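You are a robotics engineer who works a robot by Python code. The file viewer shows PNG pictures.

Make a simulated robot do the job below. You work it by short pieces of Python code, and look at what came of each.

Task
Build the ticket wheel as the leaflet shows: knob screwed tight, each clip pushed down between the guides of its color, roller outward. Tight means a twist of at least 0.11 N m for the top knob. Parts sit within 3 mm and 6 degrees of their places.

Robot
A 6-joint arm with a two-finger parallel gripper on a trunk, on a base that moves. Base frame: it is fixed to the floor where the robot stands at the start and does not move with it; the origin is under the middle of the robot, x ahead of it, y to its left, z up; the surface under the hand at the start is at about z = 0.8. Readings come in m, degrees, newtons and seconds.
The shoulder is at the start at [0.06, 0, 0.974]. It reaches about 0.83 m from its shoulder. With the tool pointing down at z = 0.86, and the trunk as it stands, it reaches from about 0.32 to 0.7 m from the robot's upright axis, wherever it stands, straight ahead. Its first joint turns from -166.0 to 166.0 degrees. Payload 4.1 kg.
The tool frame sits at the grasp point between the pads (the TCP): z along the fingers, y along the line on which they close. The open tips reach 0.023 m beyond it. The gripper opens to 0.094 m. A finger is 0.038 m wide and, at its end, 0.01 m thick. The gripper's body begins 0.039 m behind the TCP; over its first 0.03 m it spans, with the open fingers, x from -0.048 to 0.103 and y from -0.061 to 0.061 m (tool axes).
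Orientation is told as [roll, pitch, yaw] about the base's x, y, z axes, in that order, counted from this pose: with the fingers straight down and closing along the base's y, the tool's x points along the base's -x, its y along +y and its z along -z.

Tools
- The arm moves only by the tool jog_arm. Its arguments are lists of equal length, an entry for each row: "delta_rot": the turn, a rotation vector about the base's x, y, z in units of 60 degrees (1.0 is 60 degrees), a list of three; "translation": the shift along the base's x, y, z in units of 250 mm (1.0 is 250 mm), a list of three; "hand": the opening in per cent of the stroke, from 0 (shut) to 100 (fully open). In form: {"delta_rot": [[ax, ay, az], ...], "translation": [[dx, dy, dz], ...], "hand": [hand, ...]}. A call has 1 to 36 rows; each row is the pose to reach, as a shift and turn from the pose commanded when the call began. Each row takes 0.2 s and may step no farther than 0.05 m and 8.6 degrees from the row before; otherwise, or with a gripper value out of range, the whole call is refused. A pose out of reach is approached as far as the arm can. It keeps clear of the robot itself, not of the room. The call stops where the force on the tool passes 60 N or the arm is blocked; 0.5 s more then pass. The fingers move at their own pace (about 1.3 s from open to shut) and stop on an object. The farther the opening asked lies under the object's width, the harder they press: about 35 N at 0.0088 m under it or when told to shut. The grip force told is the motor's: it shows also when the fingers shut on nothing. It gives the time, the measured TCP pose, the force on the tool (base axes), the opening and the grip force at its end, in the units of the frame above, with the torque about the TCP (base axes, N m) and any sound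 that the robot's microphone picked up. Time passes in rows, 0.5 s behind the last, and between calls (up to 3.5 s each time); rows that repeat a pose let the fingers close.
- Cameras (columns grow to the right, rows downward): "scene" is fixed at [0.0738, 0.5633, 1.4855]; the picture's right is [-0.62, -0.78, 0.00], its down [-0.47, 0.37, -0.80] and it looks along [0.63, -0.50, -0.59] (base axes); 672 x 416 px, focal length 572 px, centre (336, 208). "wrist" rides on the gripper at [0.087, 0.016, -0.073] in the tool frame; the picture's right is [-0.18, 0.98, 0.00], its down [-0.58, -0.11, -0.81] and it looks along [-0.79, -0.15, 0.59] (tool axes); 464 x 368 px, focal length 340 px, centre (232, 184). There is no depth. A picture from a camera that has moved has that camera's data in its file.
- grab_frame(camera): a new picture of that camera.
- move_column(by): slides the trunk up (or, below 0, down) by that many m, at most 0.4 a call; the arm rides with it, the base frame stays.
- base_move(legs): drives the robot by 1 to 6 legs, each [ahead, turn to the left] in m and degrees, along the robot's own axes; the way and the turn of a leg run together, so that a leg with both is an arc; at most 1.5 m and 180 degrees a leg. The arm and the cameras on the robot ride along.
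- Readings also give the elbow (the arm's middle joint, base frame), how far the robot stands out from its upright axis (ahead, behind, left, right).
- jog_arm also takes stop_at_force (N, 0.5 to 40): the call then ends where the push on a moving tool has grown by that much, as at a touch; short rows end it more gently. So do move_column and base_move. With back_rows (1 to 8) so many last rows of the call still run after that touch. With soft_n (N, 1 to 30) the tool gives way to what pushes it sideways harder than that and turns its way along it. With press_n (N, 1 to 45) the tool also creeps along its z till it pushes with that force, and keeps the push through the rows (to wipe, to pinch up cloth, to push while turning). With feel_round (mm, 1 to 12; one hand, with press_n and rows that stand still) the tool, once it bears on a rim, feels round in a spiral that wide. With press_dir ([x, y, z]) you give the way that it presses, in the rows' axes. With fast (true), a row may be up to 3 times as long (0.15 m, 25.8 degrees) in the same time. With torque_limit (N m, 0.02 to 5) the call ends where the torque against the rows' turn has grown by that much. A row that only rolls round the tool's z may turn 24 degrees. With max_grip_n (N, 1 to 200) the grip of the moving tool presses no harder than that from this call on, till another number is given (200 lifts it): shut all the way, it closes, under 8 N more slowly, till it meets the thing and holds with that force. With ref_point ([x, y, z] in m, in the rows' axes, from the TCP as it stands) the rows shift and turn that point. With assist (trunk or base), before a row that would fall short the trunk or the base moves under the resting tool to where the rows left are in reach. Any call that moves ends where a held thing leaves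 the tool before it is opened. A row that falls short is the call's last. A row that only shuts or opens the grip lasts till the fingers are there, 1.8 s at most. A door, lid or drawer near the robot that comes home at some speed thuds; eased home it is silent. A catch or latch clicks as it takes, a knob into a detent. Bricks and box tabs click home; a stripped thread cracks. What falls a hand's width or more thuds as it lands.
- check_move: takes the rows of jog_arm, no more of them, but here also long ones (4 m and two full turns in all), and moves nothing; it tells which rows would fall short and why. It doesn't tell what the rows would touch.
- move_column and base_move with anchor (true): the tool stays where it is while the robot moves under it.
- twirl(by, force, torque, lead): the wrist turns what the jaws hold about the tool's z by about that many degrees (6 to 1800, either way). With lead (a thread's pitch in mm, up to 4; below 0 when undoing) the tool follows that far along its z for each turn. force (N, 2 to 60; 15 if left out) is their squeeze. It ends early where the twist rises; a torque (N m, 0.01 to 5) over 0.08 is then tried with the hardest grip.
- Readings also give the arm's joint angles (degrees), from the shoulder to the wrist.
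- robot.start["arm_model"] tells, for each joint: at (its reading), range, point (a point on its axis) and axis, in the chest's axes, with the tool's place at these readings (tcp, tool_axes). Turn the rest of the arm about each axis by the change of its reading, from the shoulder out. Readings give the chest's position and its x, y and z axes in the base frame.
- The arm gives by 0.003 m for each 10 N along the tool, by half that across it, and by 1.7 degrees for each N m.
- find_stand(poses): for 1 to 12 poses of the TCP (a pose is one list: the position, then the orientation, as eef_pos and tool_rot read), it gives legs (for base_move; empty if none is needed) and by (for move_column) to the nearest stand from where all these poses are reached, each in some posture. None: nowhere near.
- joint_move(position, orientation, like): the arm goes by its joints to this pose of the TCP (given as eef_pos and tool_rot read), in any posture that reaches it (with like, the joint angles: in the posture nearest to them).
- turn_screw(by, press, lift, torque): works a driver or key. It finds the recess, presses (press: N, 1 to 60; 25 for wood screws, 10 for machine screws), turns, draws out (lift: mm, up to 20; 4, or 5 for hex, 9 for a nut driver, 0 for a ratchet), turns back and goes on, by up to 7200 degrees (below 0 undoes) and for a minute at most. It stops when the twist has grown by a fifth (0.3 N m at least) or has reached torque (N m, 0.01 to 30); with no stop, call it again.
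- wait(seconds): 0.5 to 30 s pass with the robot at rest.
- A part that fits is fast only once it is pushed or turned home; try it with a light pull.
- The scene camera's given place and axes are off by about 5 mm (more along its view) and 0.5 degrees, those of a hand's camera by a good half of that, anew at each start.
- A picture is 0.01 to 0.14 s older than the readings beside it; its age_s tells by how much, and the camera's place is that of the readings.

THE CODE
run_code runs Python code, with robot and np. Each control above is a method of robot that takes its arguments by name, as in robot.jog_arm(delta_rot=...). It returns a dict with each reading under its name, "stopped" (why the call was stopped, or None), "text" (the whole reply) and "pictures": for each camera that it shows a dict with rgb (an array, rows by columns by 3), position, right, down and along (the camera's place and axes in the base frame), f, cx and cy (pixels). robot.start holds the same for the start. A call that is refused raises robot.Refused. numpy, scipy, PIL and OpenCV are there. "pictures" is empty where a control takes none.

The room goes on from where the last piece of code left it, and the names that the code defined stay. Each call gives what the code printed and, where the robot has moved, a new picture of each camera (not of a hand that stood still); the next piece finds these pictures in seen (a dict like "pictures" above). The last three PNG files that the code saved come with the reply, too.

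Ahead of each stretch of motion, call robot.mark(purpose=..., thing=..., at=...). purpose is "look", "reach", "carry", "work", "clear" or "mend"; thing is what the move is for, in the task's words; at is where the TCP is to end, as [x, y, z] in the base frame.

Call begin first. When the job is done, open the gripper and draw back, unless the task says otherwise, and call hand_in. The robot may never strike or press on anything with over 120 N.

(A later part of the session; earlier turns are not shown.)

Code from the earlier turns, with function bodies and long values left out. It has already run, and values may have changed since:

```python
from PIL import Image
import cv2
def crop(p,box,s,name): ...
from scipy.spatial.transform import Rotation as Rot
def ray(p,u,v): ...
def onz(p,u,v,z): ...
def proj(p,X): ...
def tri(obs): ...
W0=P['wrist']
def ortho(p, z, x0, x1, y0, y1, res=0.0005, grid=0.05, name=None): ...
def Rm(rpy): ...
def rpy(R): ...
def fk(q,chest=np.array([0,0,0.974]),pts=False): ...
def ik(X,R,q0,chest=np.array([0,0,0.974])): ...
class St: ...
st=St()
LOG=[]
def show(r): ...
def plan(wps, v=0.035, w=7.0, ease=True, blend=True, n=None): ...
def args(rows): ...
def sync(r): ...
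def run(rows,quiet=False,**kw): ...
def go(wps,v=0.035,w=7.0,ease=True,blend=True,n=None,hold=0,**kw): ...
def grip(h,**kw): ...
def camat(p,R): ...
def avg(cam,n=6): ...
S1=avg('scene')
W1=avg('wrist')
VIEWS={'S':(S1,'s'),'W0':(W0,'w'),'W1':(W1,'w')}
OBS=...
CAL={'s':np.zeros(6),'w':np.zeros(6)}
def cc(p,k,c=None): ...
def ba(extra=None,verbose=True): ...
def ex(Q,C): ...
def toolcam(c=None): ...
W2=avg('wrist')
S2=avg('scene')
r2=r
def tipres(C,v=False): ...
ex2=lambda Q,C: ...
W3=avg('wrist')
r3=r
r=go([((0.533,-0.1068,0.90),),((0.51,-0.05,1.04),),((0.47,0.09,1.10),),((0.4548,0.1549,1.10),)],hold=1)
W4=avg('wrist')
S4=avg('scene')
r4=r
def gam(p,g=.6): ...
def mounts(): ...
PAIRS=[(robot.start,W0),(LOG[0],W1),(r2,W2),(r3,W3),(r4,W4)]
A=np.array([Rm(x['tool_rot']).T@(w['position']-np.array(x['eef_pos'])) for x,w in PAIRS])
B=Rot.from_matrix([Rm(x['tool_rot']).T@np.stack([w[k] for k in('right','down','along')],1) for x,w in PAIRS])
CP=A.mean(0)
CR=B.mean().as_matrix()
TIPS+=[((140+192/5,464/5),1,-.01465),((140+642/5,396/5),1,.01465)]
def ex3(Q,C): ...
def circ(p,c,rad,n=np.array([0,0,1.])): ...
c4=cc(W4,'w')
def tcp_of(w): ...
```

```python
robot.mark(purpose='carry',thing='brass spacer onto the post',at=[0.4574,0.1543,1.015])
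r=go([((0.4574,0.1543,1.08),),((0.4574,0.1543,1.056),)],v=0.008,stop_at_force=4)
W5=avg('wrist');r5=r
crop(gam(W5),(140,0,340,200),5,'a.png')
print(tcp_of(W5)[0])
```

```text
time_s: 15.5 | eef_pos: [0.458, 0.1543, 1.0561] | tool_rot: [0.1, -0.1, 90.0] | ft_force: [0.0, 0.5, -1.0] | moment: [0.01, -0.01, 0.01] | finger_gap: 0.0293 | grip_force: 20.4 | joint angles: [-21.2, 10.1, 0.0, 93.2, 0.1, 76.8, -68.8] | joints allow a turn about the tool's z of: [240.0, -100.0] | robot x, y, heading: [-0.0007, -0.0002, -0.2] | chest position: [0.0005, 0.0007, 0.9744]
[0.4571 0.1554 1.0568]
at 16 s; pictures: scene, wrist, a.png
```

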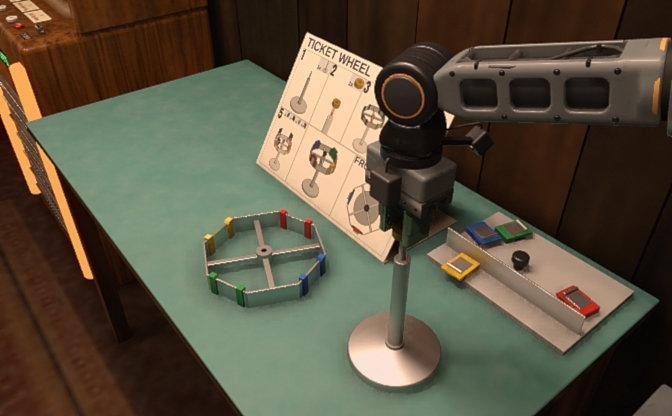

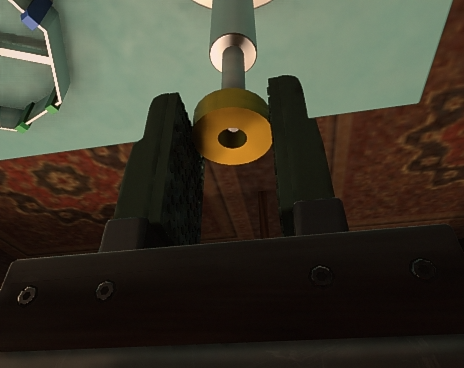

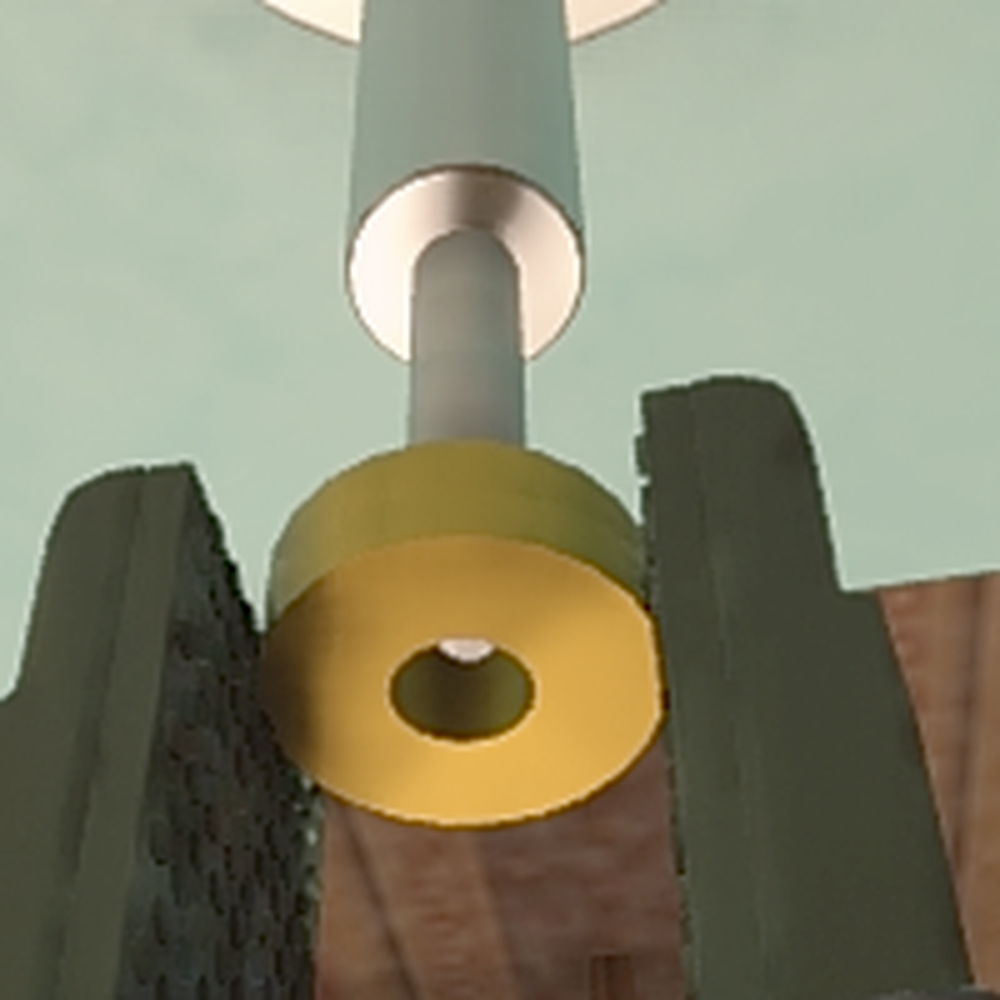

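```python
r=go([((0.4573,0.1543,1.012),)],v=0.006,stop_at_force=5)
W6=avg('wrist');r6=r
crop(gam(W6),(140,20,340,240),4,'a.png')
```

```text
STOPPED: stopped in row 10: the force on the tool changed by as much as was asked; the commanded pose now lies on the row's line, as far along as the tool got
time_s: 18.2 | eef_pos: [0.4566, 0.1544, 1.015] | tool_rot: [0.1, -0.1, 90.0] | ft_force: [-0.5, -0.4, 0.5] | moment: [0.0, -0.02, -0.01] | finger_gap: 0.0293 | grip_force: 20.3 | joint angles: [-21.1, 11.4, 0.0, 98.5, 0.1, 70.1, -68.9] | joints allow a turn about the tool's z of: [240.0, -100.0] | robot x, y, heading: [-0.0007, -0.0002, -0.2] | chest position: [0.0005, 0.0007, 0.9744] | stopped in row 10: the force on the tool changed by as much as was asked; the commanded pose now lies on the row's line, as far along as the tool got
at 18 s; pictures: scene, wrist, a.png
```

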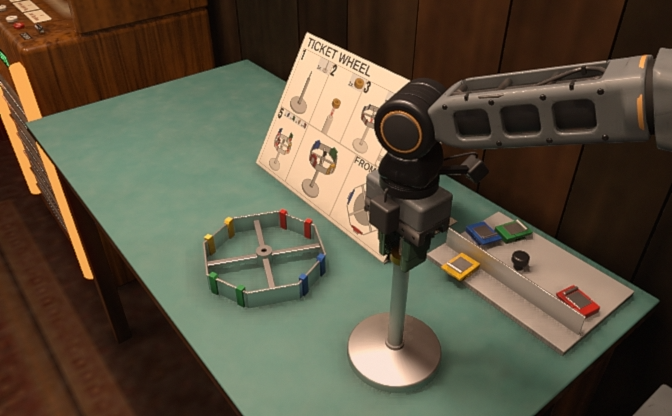

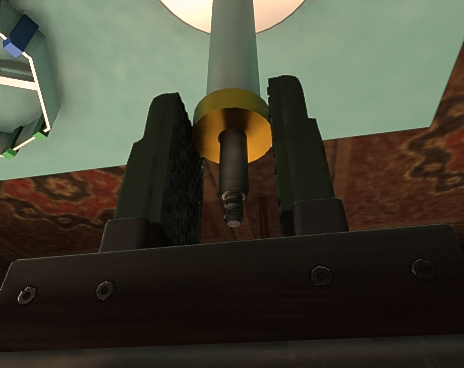

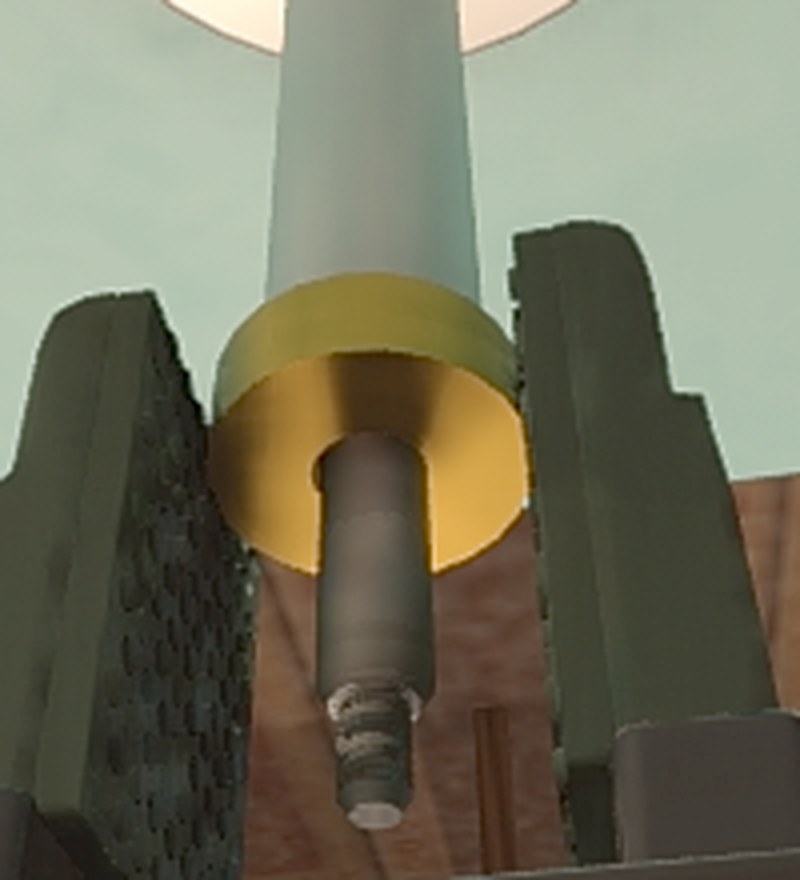

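```python
ims=[Image.fromarray(w['rgb']).crop((0,0,90,170)).resize((450,850),Image.LANCZOS) for w in(W4,W5,W6)]
im=Image.new('RGB',(1350,850));[im.paste(x,(450*i,0)) for i,x in enumerate(ims)];im.save('a.png')
crop(W0,(195,80,345,205),8,'b.png')
def u(a): return np.array([np.cos(np.radians(a)),np.sin(np.radians(a)),0])
Z=np.array([0,0,1.])
def Rt(xaz,tilt):
    # tool x toward azimuth xaz; tilt>0: fingers point toward xaz (camera side rises)
    t=np.radians(tilt);x=u(xaz)*np.cos(t)+Z*np.sin(t);z=u(xaz)*np.sin(t)-Z*np.cos(t);return np.stack([x,np.cross(z,x),z],1)
POST=np.array([0.4571,0.1533,0]);HUB=np.array([.7477,.1942,0])
for rr in(.036,.05,.07):
  for t in(10,15,20,25):
    X=HUB+u(156)*(rr+.02*np.sin(np.radians(t)))+Z*.835
    print(rr,t,ik(X,Rt(-24,t),[-20,60,0,30,0,80,-130]))
print('clip places')
for phi in(-25,-45,-70,-90,-115,-135,-160,180,155,135,110,90,65):
  s=''
  for beta in(30,45,55,70,90):
    R=Rt(phi+180,beta);X=POST+u(phi)*.1+Z*1.042-R[:,2]*.018+R[:,0]*.012;ok=[]
    for dz in(-.15,0,.18):
        best=min((ik(X,R,q0,np.array([0,0,.974+dz])) for q0 in([0,30,0,90,60,80,0],[0,30,0,90,-60,80,0],[0,30,0,90,60,80,-120],[0,30,0,90,-60,80,120],[0,30,0,90,60,80,120],[0,30,0,90,-60,80,-120])),key=lambda a:a[1])
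        if best[1]<.5: ok.append((dz,best[0][[3,4,5,6]].round().astype(int).tolist()))
    print(phi,beta,ok)
```

```text
0.036 10 (array([ -19.7,   80.4,    0. ,   12.8,   -7. ,   78. , -135.5]), 7.1)
0.036 15 (array([ -20.7,   75.8,    0. ,   21.9,  -11. ,   71.8, -132.8]), 0.0)
0.036 20 (array([ -21.7,   68.7,    0. ,   36.4,  -16.2,   61.7, -128.2]), 0.0)
0.036 25 (array([ -22.8,   64.9,    0. ,   44.6,  -22.1,   54.9, -122.9]), 0.0)
0.05 10 (array([ -20.5,   80.3,    0. ,   12.8,   -7.1,   79.9, -134.7]), 0.0)
0.05 15 (array([ -21.6,   69.1,    0. ,   34.7,  -11.7,   66. , -130.6]), 0.0)
0.05 20 (array([ -22.6,   64.9,    0. ,   43.6,  -16.9,   58.6, -126.1]), 0.0)
0.05 25 (array([ -23.7,   61.9,    0. ,   50.2,  -23.1,   52.8, -120.6]), 0.0)
0.07 10 (array([ -21.8,   67.9,    0. ,   36.6,   -7.7,   68.7, -131.9]), 0.0)
0.07 15 (array([ -22.9,   63.7,    0. ,   45.1,  -12.4,   61.4, -128.1]), 0.0)
0.07 20 (array([ -24. ,   60.7,    0. ,   51.6,  -18. ,   55.4, -123.3]), 0.0)
0.07 25 (array([ -25.1,   58.4,    0. ,   56.9,  -24.5,   50.4, -117.5]), 0.0)
clip places
-25 30 [(0, [49, 17, 114, 36]), (0.18, [69, 16, 89, 29])]
-25 45 [(0.18, [55, 22, 106, 29])]
-25 55 []
-25 70 []
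-25 90 []
-45 30 [(0, [66, 22, 103, 48]), (0.18, [83, 22, 79, 39])]
-45 45 [(0, [60, 33, 114, 49]), (0.18, [75, 30, 93, 36])]
-45 55 [(0.18, [69, 34, 102, 36])]
-45 70 [(0.18, [61, 42, 115, 37])]
-45 90 []
-70 30 [(-0.15, [56, 30, 113, 77]), (0, [87, 28, 89, 64]), (0.18, [102, 30, 65, 50])]
-70 45 [(0, [86, 39, 96, 59]), (0.18, [98, 40, 76, 42])]
-70 55 [(0, [86, 46, 101, 56]), (0.18, [95, 46, 84, 38])]
-70 70 [(0, [86, 57, 108, 54]), (0.18, [91, 53, 95, 35])]
-70 90 [(0.18, [86, 62, 110, 33])]
-90 30 [(-0.15, [75, 30, 100, 90]), (0, [102, 31, 78, 77]), (0.18, [117, 38, 53, 59])]
-90 45 [(-0.15, [80, 45, 100, 85]), (0, [104, 44, 82, 67]), (0.18, [116, 51, 63, 45])]
-90 55 [(-0.15, [84, 54, 101, 82]), (0, [106, 53, 86, 61]), (0.18, [115, 58, 70, 38])]
-90 70 [(-0.15, [90, 67, 104, 76]), (0, [108, 64, 93, 54]), (0.18, [113, 65, 82, 30])]
-90 90 [(-0.15, [98, 84, 109, 71]), (0, [111, 77, 104, 46]), (0.18, [110, 72, 98, 23])]
-115 30 [(-0.15, [91, 28, 86, 113]), (0, [117, 31, 63, 100]), (0.18, [133, 50, 37, 72])]
-115 45 [(-0.15, [100, 44, 82, 102]), (0, [123, 50, 64, 83]), (0.18, [137, 72, 46, 46])]
-115 55 [(-0.15, [105, 55, 81, 95]), (0, [127, 61, 67, 72]), (0.18, [138, 81, 55, 33])]
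-115 70 [(-0.15, [113, 71, 82, 84]), (0, [132, 76, 74, 57]), (0.18, [139, 88, 69, 20])]
-115 90 [(-0.15, [123, 91, 88, 70]), (0, [137, 92, 88, 41]), (0.18, [136, 92, 90, 8])]
-135 30 [(-0.15, [100, 20, 76, 138]), (0, [126, 24, 52, 128]), (0.18, [144, 57, 23, 88])]
-135 45 [(-0.15, [110, 35, 65, 126]), (0, [135, 47, 46, 106])]
-135 55 [(-0.15, [116, 47, 61, 116]), (0, [140, 64, 45, 88])]
-135 70 [(-0.15, [126, 69, 58, 98])]
-135 90 [(-0.15, [138, 98, 62, 73])]
-160 30 []
-160 45 []
-160 55 [(0, [147, -9, 15, -170])]
-160 70 [(-0.15, [132, -8, 22, -171])]
-160 90 [(-0.15, [145, -153, 8, -27])]
180 30 [(-0.15, [100, -18, 74, -143]), (0, [127, -22, 50, -133]), (0.18, [145, 122, -20, 88])]
180 45 [(-0.15, [111, 148, -63, 49]), (0, [136, 135, -43, 69])]
180 55 [(-0.15, [117, 135, -58, 60]), (0, [142, 116, -42, 88])]
180 70 [(-0.15, [127, 112, -54, 79])]
180 90 [(-0.15, [139, -99, 58, -74])]
155 30 [(-0.15, [90, 152, -87, 70]), (0, [116, 148, -65, 83]), (0.18, [132, 131, -39, 110])]
155 45 [(-0.15, [98, 136, -83, 80]), (0, [122, 130, -66, 99]), (0.18, [135, 110, -48, 134])]
155 55 [(-0.15, [103, 125, -83, 87]), (0, [125, 119, -68, 110]), (0.18, [136, 102, -56, 146])]
155 70 [(-0.15, [111, 109, -84, 98]), (0, [130, 105, -76, 124]), (0.18, [136, -86, 70, -21])]
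155 90 [(-0.15, [121, 90, -90, 110]), (0, [135, 90, -90, 139]), (0.18, [134, -90, 90, -9])]
135 30 [(-0.15, [77, -30, 98, -92]), (0, [104, -31, 76, -79]), (0.18, [118, -40, 52, -60])]
135 45 [(-0.15, [82, -45, 98, -86]), (0, [106, -45, 80, -69]), (0.18, [118, -53, 61, -45])]
135 55 [(-0.15, [86, 126, -99, 98]), (0, [108, 126, -84, 118]), (0.18, [118, 120, -68, 142])]
135 70 [(-0.15, [93, 112, -101, 103]), (0, [111, 115, -91, 126]), (0.18, [116, 113, -80, 151])]
135 90 [(-0.15, [101, 96, -106, 110]), (0, [114, 102, -103, 134]), (0.18, [113, 106, -97, 158])]
110 30 [(-0.15, [54, -30, 114, -75]), (0, [85, -27, 90, -62]), (0.18, [100, -30, 66, -49])]
110 45 [(0, [84, -38, 98, -58]), (0.18, [96, -39, 78, -42])]
110 55 [(0, [83, -46, 103, -56]), (0.18, [93, -44, 85, -38])]
110 70 [(0, [83, -56, 110, -54]), (0.18, [89, -52, 97, -35])]
110 90 [(0.18, [84, -61, 112, -34])]
90 30 [(0, [69, -23, 102, -50]), (0.18, [85, -23, 78, -40])]
90 45 [(0, [63, -33, 112, -50]), (0.18, [77, -31, 91, -37])]
90 55 [(0.18, [72, -36, 100, -36])]
90 70 [(0.18, [64, -43, 112, -37])]
90 90 []
65 30 [(0.18, [68, -15, 90, -27])]
65 45 [(0.18, [53, -21, 108, -28])]
65 55 []
65 70 []
65 90 []
at 18 s; pictures: a.png, b.png
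```

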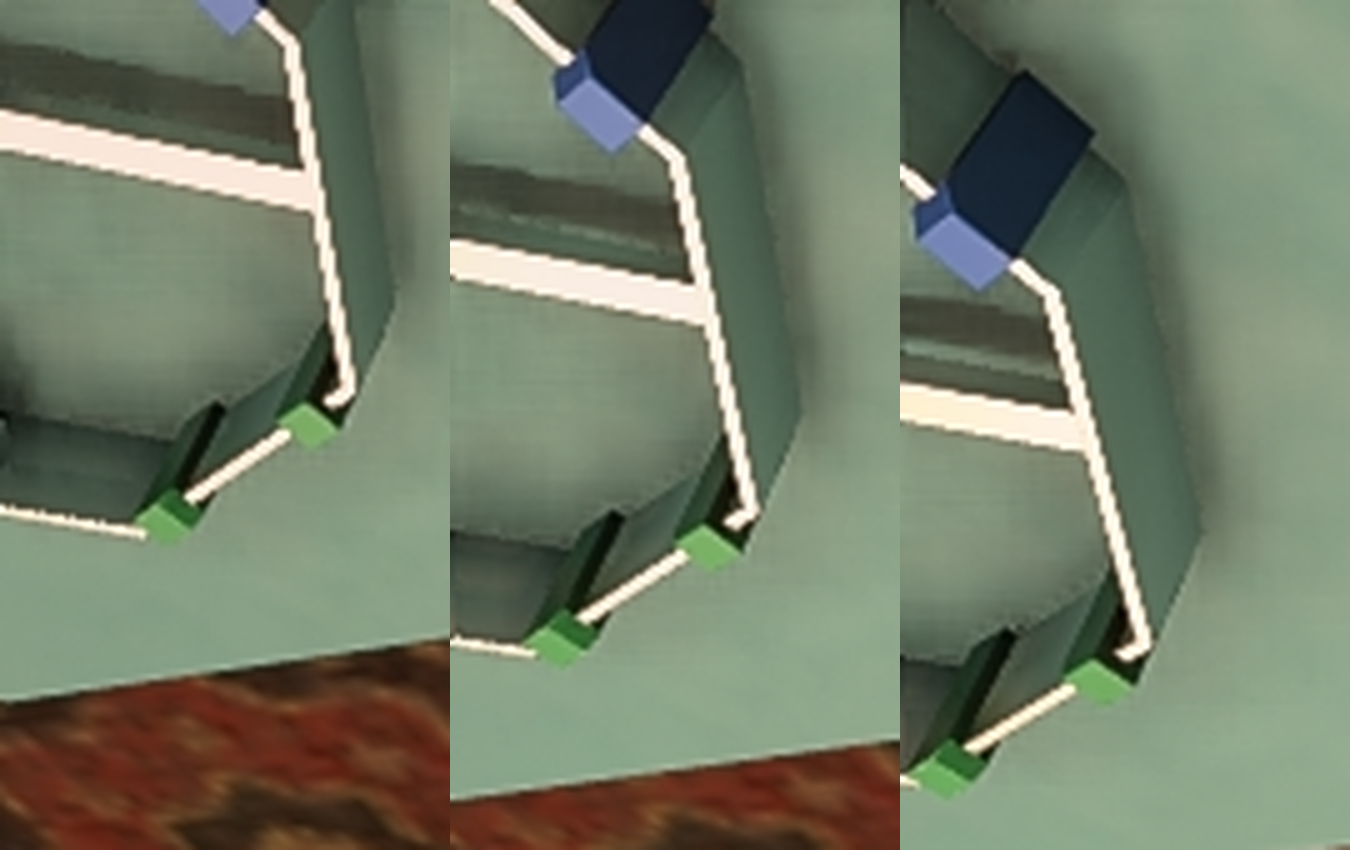

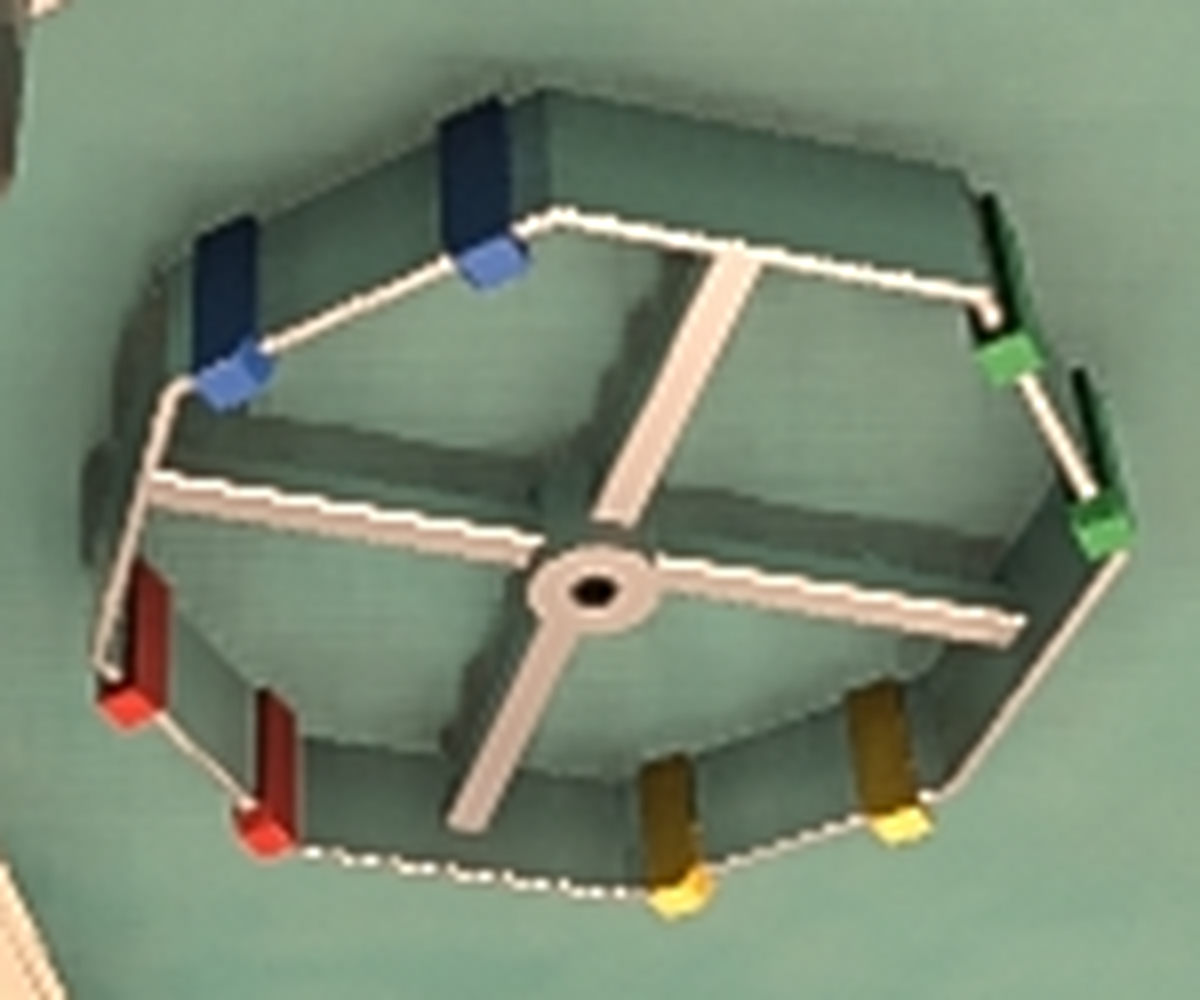

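```python
def segd(p,a,b):
    t=np.clip((p-a)@(b-a)/((b-a)@(b-a)),0,1);return np.linalg.norm(p-a-t*(b-a))
TIP=np.array([.4571,.1533,1.0373])
def clear(q,ch):
    X,R,Ps=fk(q,ch,True);ax=(Ps[5]-Ps[4]);ax/=np.linalg.norm(ax)
    pts=[TIP-Z*k for k in np.linspace(0,.1,11)]
    return round(min(segd(p,Ps[4]-ax*.1,Ps[5]) for p in pts),3),round(min(np.linalg.norm(p-Ps[3]) for p in pts),3)
opts={'rim blue':(HUB+u(-159)*.1+Z*.836,Rt(-69,0),[-15,60,0,40,0,80,-90])}
for rr,t in((.04,20),(.04,28),(.055,20),(.07,15),(.07,20)): opts['spoke %.3f %d'%(rr,t)]=(HUB+u(156)*(rr+.02*np.sin(np.radians(t)))+Z*.836,Rt(-24,t),[-20,60,0,30,0,80,-130])
for k,(X,R,q0) in opts.items():
    for dz in(0,.06,.12,.15,.18):
        ch=np.array([0,0,.974+dz]);q,e=ik(X,R,q0,ch);print(k,dz,q,e,clear(q,ch))
# check link sizes against the scene picture
im=S1['rgb'].copy();X,R,Ps=fk(LOG[0]['joint angles'],np.array(LOG[0]['chest position']),True)
im=cv2.resize(gam(S2),None,fx=2,fy=2,interpolation=cv2.INTER_CUBIC);X,R,Ps=fk(r2['joint angles'],np.array(r2['chest position']),True);cs=cc(S1,'s')
for i in(3,4,5,6):
    uv=proj(cs,Ps[i])[0]*2;rad=.04*571.5*2/((Ps[i]-cs['position'])@cs['along']);cv2.circle(im,tuple(uv.astype(int).tolist()),int(rad),(0,255,255),1);cv2.circle(im,tuple(uv.astype(int).tolist()),2,(0,255,255),-1)
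Image.fromarray(im).save('a.png')
```

```text
rim blue 0 [-14.9  59.7   0.   51.4  -0.   68.9 -96.1] 0.0 (np.float64(0.065), np.float64(0.156))
rim blue 0.06 [-14.9  65.    0.   51.8  -0.   63.1 -96.1] 0.0 (np.float64(0.08), np.float64(0.164))
rim blue 0.12 [-14.9  72.    0.   49.1  -0.   58.9 -96.1] 0.0 (np.float64(0.091), np.float64(0.172))
rim blue 0.15 [-14.9  76.1   0.   46.4  -0.   57.4 -96.1] 0.0 (np.float64(0.095), np.float64(0.175))
rim blue 0.18 [-14.9  80.8   0.   42.6  -0.   56.6 -96.1] 0.0 (np.float64(0.097), np.float64(0.177))
spoke 0.040 20 0 [ -22.    67.4    0.    38.6  -16.4   60.8 -127.6] 0.0 (np.float64(0.025), np.float64(0.126))
spoke 0.040 20 0.06 [ -22.    72.9    0.    38.5  -17.3   55.7 -125.8] 0.0 (np.float64(0.044), np.float64(0.129))
spoke 0.040 20 0.12 [ -22.    80.9    0.    33.5  -18.    52.9 -124.7] 0.0 (np.float64(0.055), np.float64(0.132))
spoke 0.040 20 0.15 [ -22.    86.4    0.    27.8  -17.9   53.  -124.8] 0.0 (np.float64(0.055), np.float64(0.132))
spoke 0.040 20 0.18 [ -22.    96.8    0.    12.8  -17.    57.3 -126.5] 0.5 (np.float64(0.038), np.float64(0.128))
spoke 0.040 28 0 [ -23.7   62.4    0.    50.   -26.5   51.1 -118.5] 0.0 (np.float64(0.037), np.float64(0.142))
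spoke 0.040 28 0.06 [ -23.7   68.2    0.    49.4  -28.6   46.4 -115.3] 0.0 (np.float64(0.053), np.float64(0.147))
spoke 0.040 28 0.12 [ -23.7   75.9    0.    45.3  -30.4   43.4 -112.8] 0.0 (np.float64(0.064), np.float64(0.151))
spoke 0.040 28 0.15 [ -23.7   80.5    0.    41.6  -30.8   42.6 -112.2] 0.0 (np.float64(0.067), np.float64(0.153))
spoke 0.040 28 0.18 [ -23.6   85.9    0.    36.2  -30.9   42.6 -112.1] 0.0 (np.float64(0.067), np.float64(0.153))
spoke 0.055 20 0 [ -23.    63.6    0.    45.8  -17.2   57.8 -125.5] 0.0 (np.float64(0.037), np.float64(0.137))
spoke 0.055 20 0.06 [ -23.    69.2    0.    45.7  -18.3   52.6 -123.4] 0.0 (np.float64(0.054), np.float64(0.142))
spoke 0.055 20 0.12 [ -23.    76.7    0.    41.8  -19.3   49.2 -122. ] 0.0 (np.float64(0.066), np.float64(0.148))
spoke 0.055 20 0.15 [ -23.    81.3    0.    38.   -19.5   48.4 -121.6] 0.0 (np.float64(0.069), np.float64(0.149))
spoke 0.055 20 0.18 [ -23.    86.9    0.    32.2  -19.5   48.6 -121.6] 0.0 (np.float64(0.068), np.float64(0.149))
spoke 0.070 15 0 [ -22.9   63.6    0.    45.1  -12.4   61.5 -128.1] 0.0 (np.float64(0.038), np.float64(0.137))
spoke 0.070 15 0.06 [ -22.9   69.     0.    45.2  -13.2   56.1 -126.7] 0.0 (np.float64(0.056), np.float64(0.143))
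spoke 0.070 15 0.12 [ -22.9   76.3    0.    41.6  -13.8   52.5 -125.6] 0.0 (np.float64(0.069), np.float64(0.149))
spoke 0.070 15 0.15 [ -22.9   80.9    0.    38.   -14.    51.6 -125.3] 0.0 (np.float64(0.071), np.float64(0.151))
spoke 0.070 15 0.18 [ -22.9   86.4    0.    32.4  -13.9   51.7 -125.4] 0.0 (np.float64(0.072), np.float64(0.151))
spoke 0.070 20 0 [ -24.    60.6    0.    51.6  -18.    55.5 -123.4] 0.0 (np.float64(0.045), np.float64(0.149))
spoke 0.070 20 0.06 [ -24.    66.2    0.    51.5  -19.3   50.3 -121.2] 0.0 (np.float64(0.061), np.float64(0.155))
spoke 0.070 20 0.12 [ -24.    73.5    0.    48.2  -20.5   46.6 -119.4] 0.0 (np.float64(0.073), np.float64(0.161))
spoke 0.070 20 0.15 [ -24.    77.8    0.    45.1  -20.9   45.4 -118.8] 0.0 (np.float64(0.077), np.float64(0.164))
spoke 0.070 20 0.18 [ -24.    82.8    0.    40.7  -21.1   44.9 -118.5] 0.0 (np.float64(0.078), np.float64(0.165))
at 18 s; pictures: a.png
```

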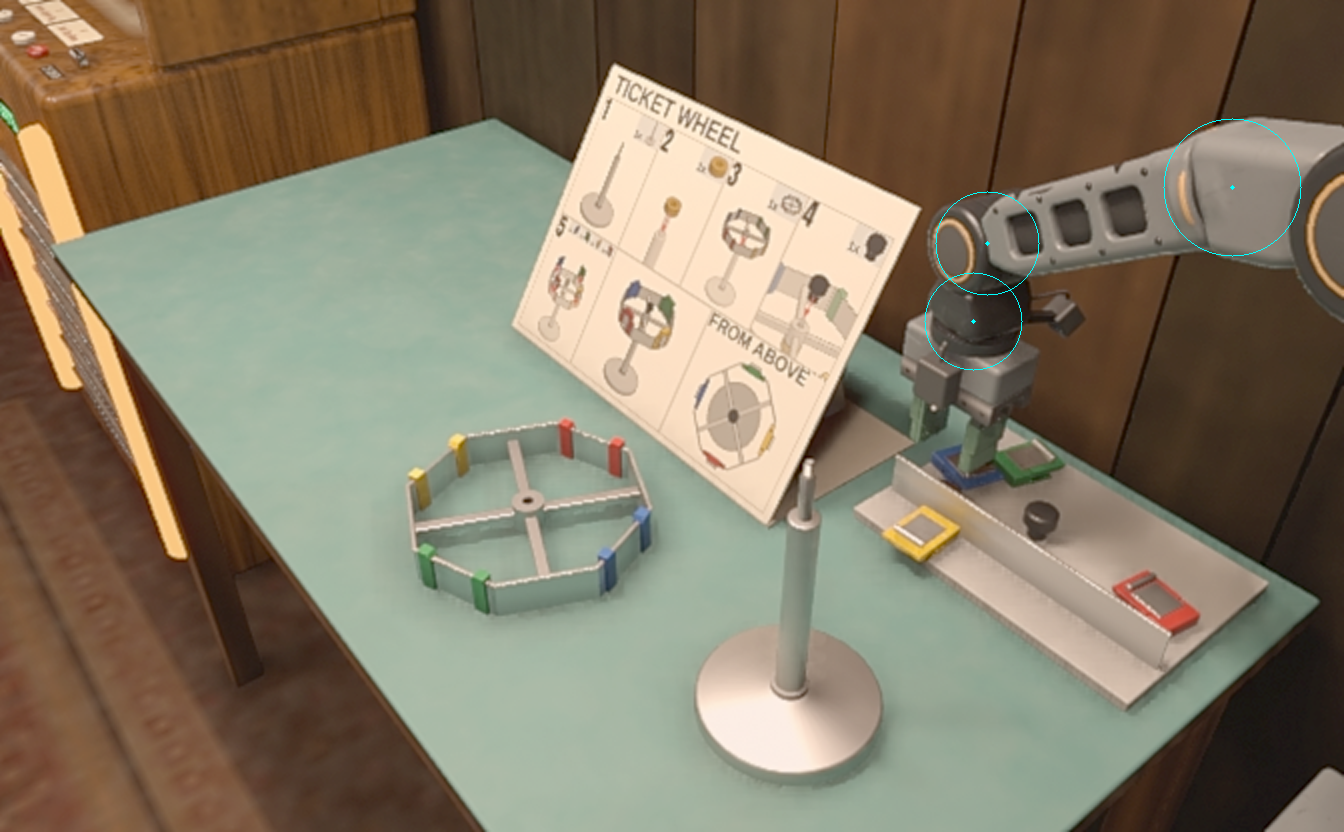

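```python
robot.mark(purpose='clear',thing='brass spacer',at=[0.457,0.154,1.115])
r=grip(42,quiet=True)
r=robot.move_column(by=0.10);show(r);sync(r);st.R=Rm([0,0,90])
G=np.array([.652,.1595,0])
robot.mark(purpose='reach',thing='wheel, by its rim',at=[.652,.1595,.836])
r=go([((0.58,0.155,1.10),Rt(-80,0),38),(G+Z*.99,Rt(-69,0),32),(G+Z*.91,)],hold=1)
W7=avg('wrist');S7=avg('scene');r7=r
crop(gam(W7,.8),(0,0,464,260),3,'a.png')
```

```text
time_s: 21.0 | eef_pos: [0.4572, 0.1543, 1.1152] | tool_rot: [0.1, -0.1, 90.0] | ft_force: [0.5, 0.9, -0.3] | moment: [-0.01, 0.04, -0.01] | finger_gap: 0.0389 | grip_force: 0.1 | joint angles: [-21.2, 11.5, 0.0, 98.5, 0.1, 70.1, -68.9] | robot x, y, heading: [-0.0007, -0.0002, -0.2] | chest position: [0.0004, -0.0004, 1.0743]
time_s: 24.1 | eef_pos: [0.6522, 0.16, 0.9096] | tool_rot: [0.2, 0.0, 111.0] | ft_force: [-0.2, 0.2, 0.0] | moment: [-0.01, 0.01, 0.01] | finger_gap: 0.029 | grip_force: 0.1 | joint angles: [-15.1, 61.4, 0.0, 52.9, 0.0, 66.0, -95.9] | joints allow a turn about the tool's z of: [260.0, -70.0] | robot x, y, heading: [-0.0007, -0.0002, -0.2] | chest position: [0.0006, -0.0003, 1.0743]
at 24 s; pictures: scene, wrist, a.png
```

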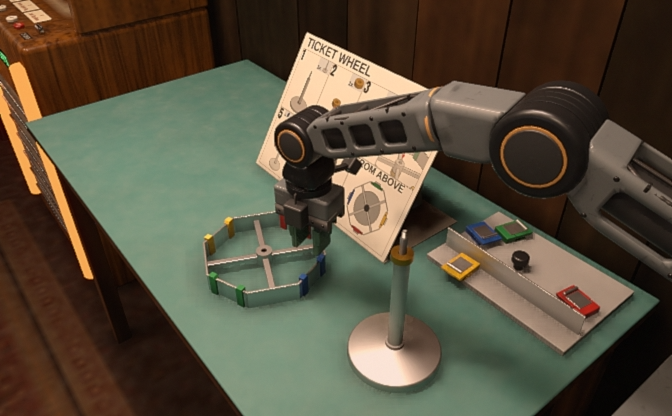

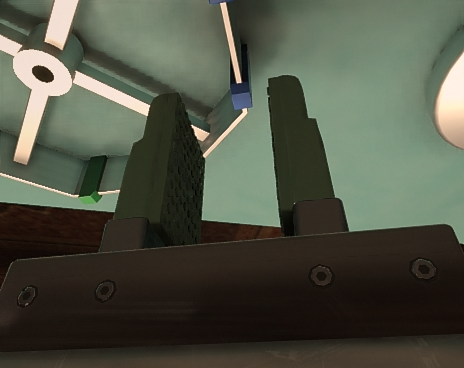

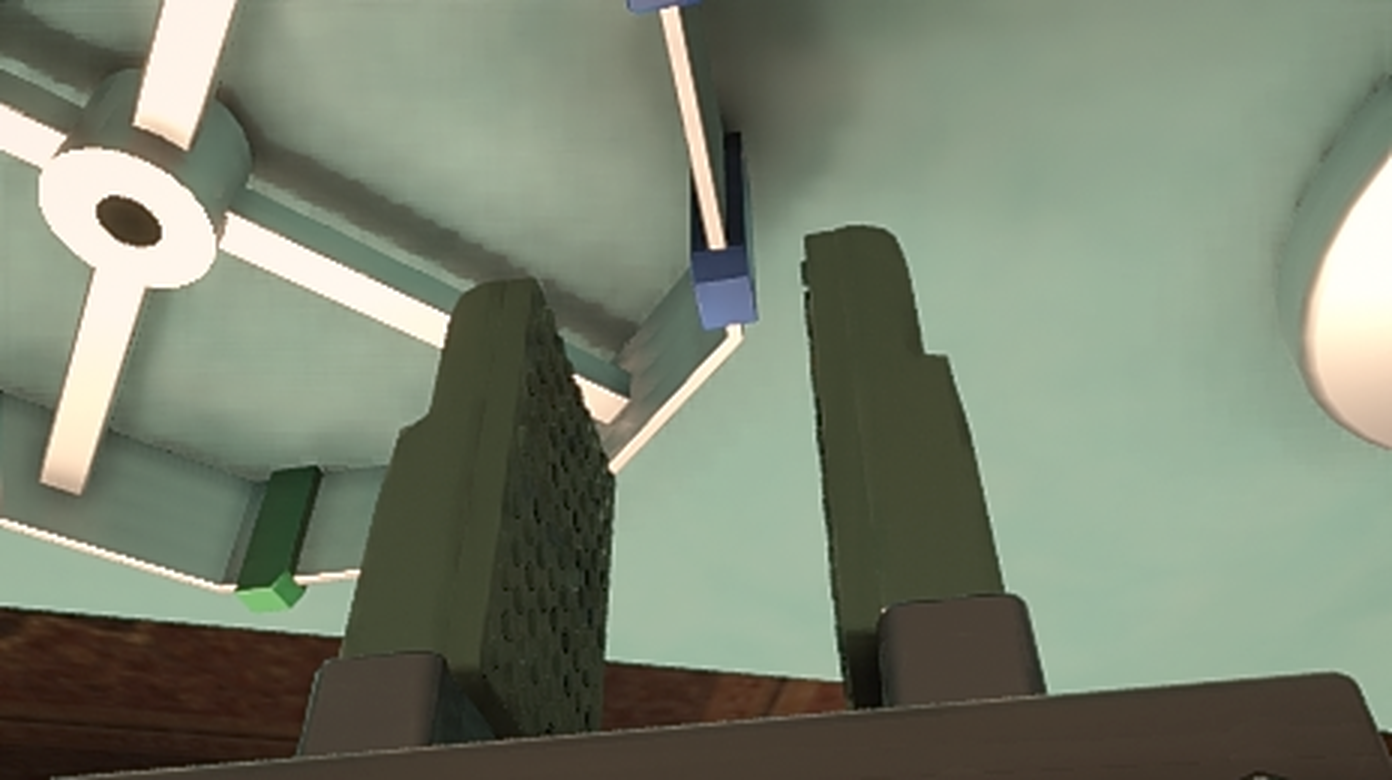

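```python
def fuse(w,r):
    pa,Ra=tcp_of(w);p=(pa+np.array(r['eef_pos']))/2;R=Rot.from_matrix([Ra,Rm(r['tool_rot'])]).mean().as_matrix()
    q=dict(w);q.update(camat(p,R));q['tcp']=p;q['R']=R;return q
for k,w,x in [('W0',W0,robot.start),('W1',W1,LOG[0]),('W2',W2,r2),('W3',W3,r3),('W4',W4,r4),('W5',W5,r5),('W6',W6,r6),('W7',W7,r7)]: VIEWS[k]=(fuse(w,x),'w')
OBS['hub']={'S':(190+518/7,195+387/7),'W0':(195+594/8,80+590/8),'W7':(129/3,221/3)}
OBS['b2']={'S':OBS['b2']['S'],'W0':(195+482/8,80+265/8),'W5':((579-450)/5,84/5),'W6':((939-900)/5,224/5),'W7':(721/3,279/3)}
OBS['b2']['W0']=(195+470/8,80+272/8)
OBS['cor']={'W0':(195+559/8,80+214/8),'W4':(292/5,42/5),'W5':((677-450)/5,156/5),'W6':((1052-900)/5,292/5),'W7':(736/3,339/3),'S':(190+766/7,195+618/7)}
OBS['cor2']={'W0':(195+985/8,80+297/8),'W4':(349/5,390/5),'W5':((753-450)/5,515/5),'W6':((1145-900)/5,647/5),'S':(190+398/7,195+683/7)}
OBS['sh']['W5']=(140+466/5,270/5);OBS['tip']['W6']=(140+375/4,20+816/4)
for n in('r1','r2','b1','g1','g2','y1','y2'): OBS.pop(n)
def ex4(Q,C):
    T=toolcam(C['w']);o,d=ray(T,140+463/5,692/5);X=o+d*(0.0133-o[2])/d[2]
    return list((Q['tip']-Q['sh'])[:2]/.0002)+[(Q['trayA']-Q['trayB'])[2]/.0002,(Q['cor']-Q['cor2'])[2]/.0002,X[1]/.0002,(Q['spacer']-Q['trayA'])[2]/.0005-.012/.0005]+tipres(C)
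PT=ba(ex4);tipres(CAL,True)
c7=cc(*VIEWS['W7'])
ortho(c7,PT['cor'][2],0.62,0.80,0.11,0.32,res=0.0002,grid=0.01,name='a.png')
```

```text
{'s': array([-0.0008, -0.0021, -0.001 , -0.0042, -0.0023,  0.0021]), 'w': array([-0.0014, -0.0004, -0.0014,  0.0019,  0.0016, -0.0004])} [0.0017 0.0021 0.0026 0.0024 0.002  0.0022 0.0002 0.0008 0.0006 0.0015 0.0013 0.0011] 28.588083259485884
trayA [ 0.5759 -0.0373  0.8139] [0.0006 0.0006 0.0012] {'S': [-0.4, -0.0], 'W0': [-0.1, 0.1], 'W1': [0.1, -0.2]}
trayB [ 0.5765 -0.2362  0.8139] [0.0006 0.0006 0.0012] {'S': [-0.4, 0.1], 'W1': [-0.0, -0.1]}
rail [ 0.5722 -0.0815  0.8545] [0.0006 0.0005 0.0012] {'S': [-0.2, -0.2], 'W0': [-0.1, -0.2], 'W1': [-0.0, 0.0]}
foot [ 0.6122 -0.1583  0.8058] [0.0008 0.0006 0.0016] {'S': [-0.0, 0.1], 'W0': [-0.1, -0.0], 'W1': [-0.0, 0.1]}
hub [0.7446 0.195  0.8334] [0.0005 0.0008 0.0012] {'S': [0.3, 0.2], 'W0': [-0.0, -0.2], 'W7': [-0.1, 0.1]}
tip [0.4569 0.1536 1.0388] [0.0002 0.0003 0.0009] {'S': [0.1, -0.2], 'W0': [0.2, 0.2], 'W4': [1.3, -0.1], 'W6': [-0.3, -0.0]}
sh [0.4569 0.1536 0.9918] [0.0002 0.0003 0.001 ] {'S': [-0.2, -0.1], 'W0': [-0.0, 0.2], 'W4': [1.1, 0.7], 'W5': [-0.3, -0.7]}
b2 [0.6433 0.1826 0.8411] [0.0003 0.0005 0.001 ] {'S': [0.6, -0.9], 'W0': [0.7, -0.9], 'W5': [0.3, 1.1], 'W6': [-0.5, -0.1], 'W7': [0.0, -0.2]}
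blueHL [ 0.5744 -0.1367  0.828 ] [0.0009 0.0005 0.0016] {'S': [0.6, -0.2], 'W0': [0.6, 0.2], 'W1': [0.1, -0.2]}
blueFL [ 0.5213 -0.1217  0.8291] [0.0002 0.0005 0.0011] {'W0': [-0.1, -0.4], 'W1': [-0.2, -0.1], 'W2': [-0.1, 0.1]}
ytop [ 0.4781 -0.071   0.87  ] [0.0006 0.0007 0.0016] {'S': [0.6, 0.4], 'W1': [-0.1, 0.2]}
spacer [ 0.5347 -0.1066  0.8257] [0.0003 0.0006 0.0012] {'W1': [-0.3, -0.0], 'W2': [0.1, 0.1]}
railb [ 0.5713 -0.0827  0.814 ] [0.0006 0.0008 0.0015] {'W1': [-0.1, 1.0], 'W2': [0.2, -0.2]}
cor [0.6368 0.1982 0.838 ] [0.0004 0.0005 0.001 ] {'W0': [-0.3, -0.1], 'W4': [0.2, 0.9], 'W5': [-0.1, 0.4], 'W6': [-1.4, -0.1], 'W7': [0.6, -0.1], 'S': [-0.9, 0.1]}
cor2 [0.6707 0.2747 0.838 ] [0.0007 0.0007 0.001 ] {'W0': [0.3, -0.3], 'W4': [0.8, 1.0], 'W5': [-0.2, -0.6], 'W6': [-0.8, -0.4], 'S': [-0.1, 0.2]}
tips [0.018  0.0202 0.001 ] [ 0.2 -0.7 -0.6  0.  -0.7 -0.1  1.  -0.1 -0.6  0.9  0.1  0.7 -0.3 -0.   0.4 -0.4  1. ]
at 24 s; pictures: a.png
```

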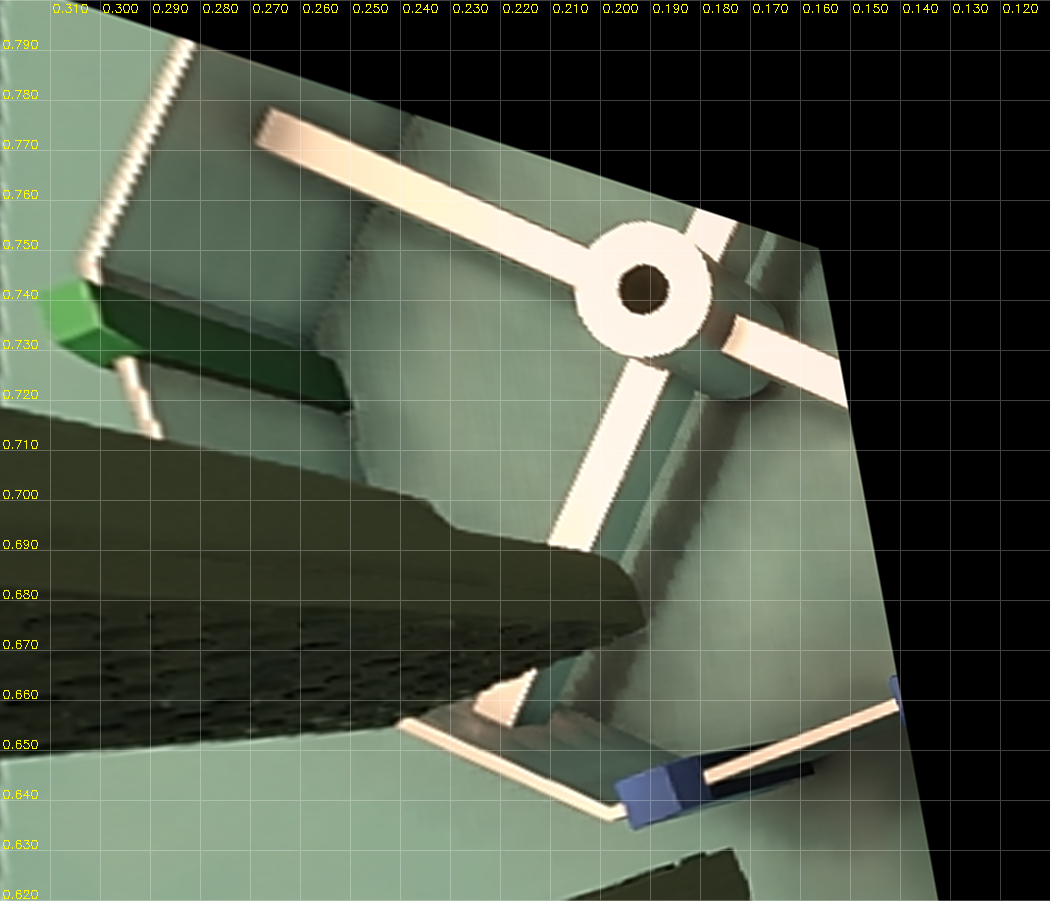

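```python
G=np.array([.6513,.1594,0])
robot.mark(purpose='reach',thing='wheel, by its rim',at=[.6513,.1594,.833])
r=go([(G+Z*.89,Rt(-69.3,0),26),(G+Z*.833,None,20)],v=0.014,hold=1)
W8=fuse(avg('wrist'),r);r8=r;c8=cc(W8,'w')
def overlay(cam,box,s,lines,name,g=.7):
    im=Image.fromarray(gam(cam,g)).crop(box);im=np.array(im.resize((int(im.width*s),int(im.height*s)),Image.LANCZOS))
    for L in lines:
        col=(0,255,255)
        if isinstance(L,tuple): L,col=L
        L=np.atleast_2d(L)
        if ((L-cam['position'])@cam['along']).min()<.01: continue
        uv=((proj(cam,L)-box[:2])*s-.5)*16
        cv2.polylines(im,[uv.astype(np.int32)],False,col,1,cv2.LINE_AA,4)
    if name: Image.fromarray(im).save(name)
    return im
def ring(c,rad,R=np.eye(3)):
    t=np.linspace(0,2*np.pi,49)[:,None];return c+rad*(np.cos(t)*R[:,0]+np.sin(t)*R[:,1])
WH=dict(ap=.1,h=.032,hub=.026,gap=.021,gw=.010,gt=.0045)
def wheel_lines(c,a,R=np.eye(3)):
    # c: hub axis at the wheel's underside, a: azimuth of a guide face
    L=[];rc=WH['ap']/np.cos(np.pi/8)
    for z in(0,WH['h']): L.append(np.array([u(a+22.5+45*k)*rc+Z*z for k in range(9)]))
    for k in range(4):
        n=u(a+90*k);t=u(a+90*k+90)
        for s in(1,-1):
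            b=n*WH['ap']+t*s*WH['gap'];g=WH['gt'];L.append(np.array([b-n*g,b-n*g+Z*WH['h'],b+n*g+Z*WH['h'],b+n*g,b-n*g]))
    L+=[ring(Z*WH['hub'],.014),ring(Z*WH['hub'],.005),ring(Z*0,.014)]
    return [c+l@R.T for l in L]
def finger_lines(p,R,gap):
    return [(p+np.array([[.019,y,-.02],[.019,y,.021],[-.019,y,.021],[-.019,y,-.02]])@R.T,(255,0,255)) for y in(-gap/2,gap/2)]
overlay(c8,(0,0,400,260),3.4,wheel_lines(np.array([.7446,.195,.806]),-159.3)+finger_lines(W8['tcp'],W8['R'],r['finger_gap']),'a.png')
overlay(c7,(0,0,400,260),3.4,wheel_lines(np.array([.7446,.195,.806]),-159.3),'b.png')
```

```text
time_s: 26.0 | eef_pos: [0.6516, 0.1595, 0.8323] | tool_rot: [0.1, 0.0, 110.5] | ft_force: [0.2, 0.1, 0.5] | moment: [-0.02, -0.02, 0.0] | finger_gap: 0.0202 | grip_force: 0.0 | joint angles: [-15.0, 69.3, 0.0, 51.4, 0.0, 59.6, -95.4] | joints allow a turn about the tool's z of: [260.0, -70.0] | robot x, y, heading: [-0.0007, -0.0002, -0.2] | chest position: [0.0005, -0.0004, 1.0744]
at 26 s; pictures: scene, wrist, a.png, b.png
```

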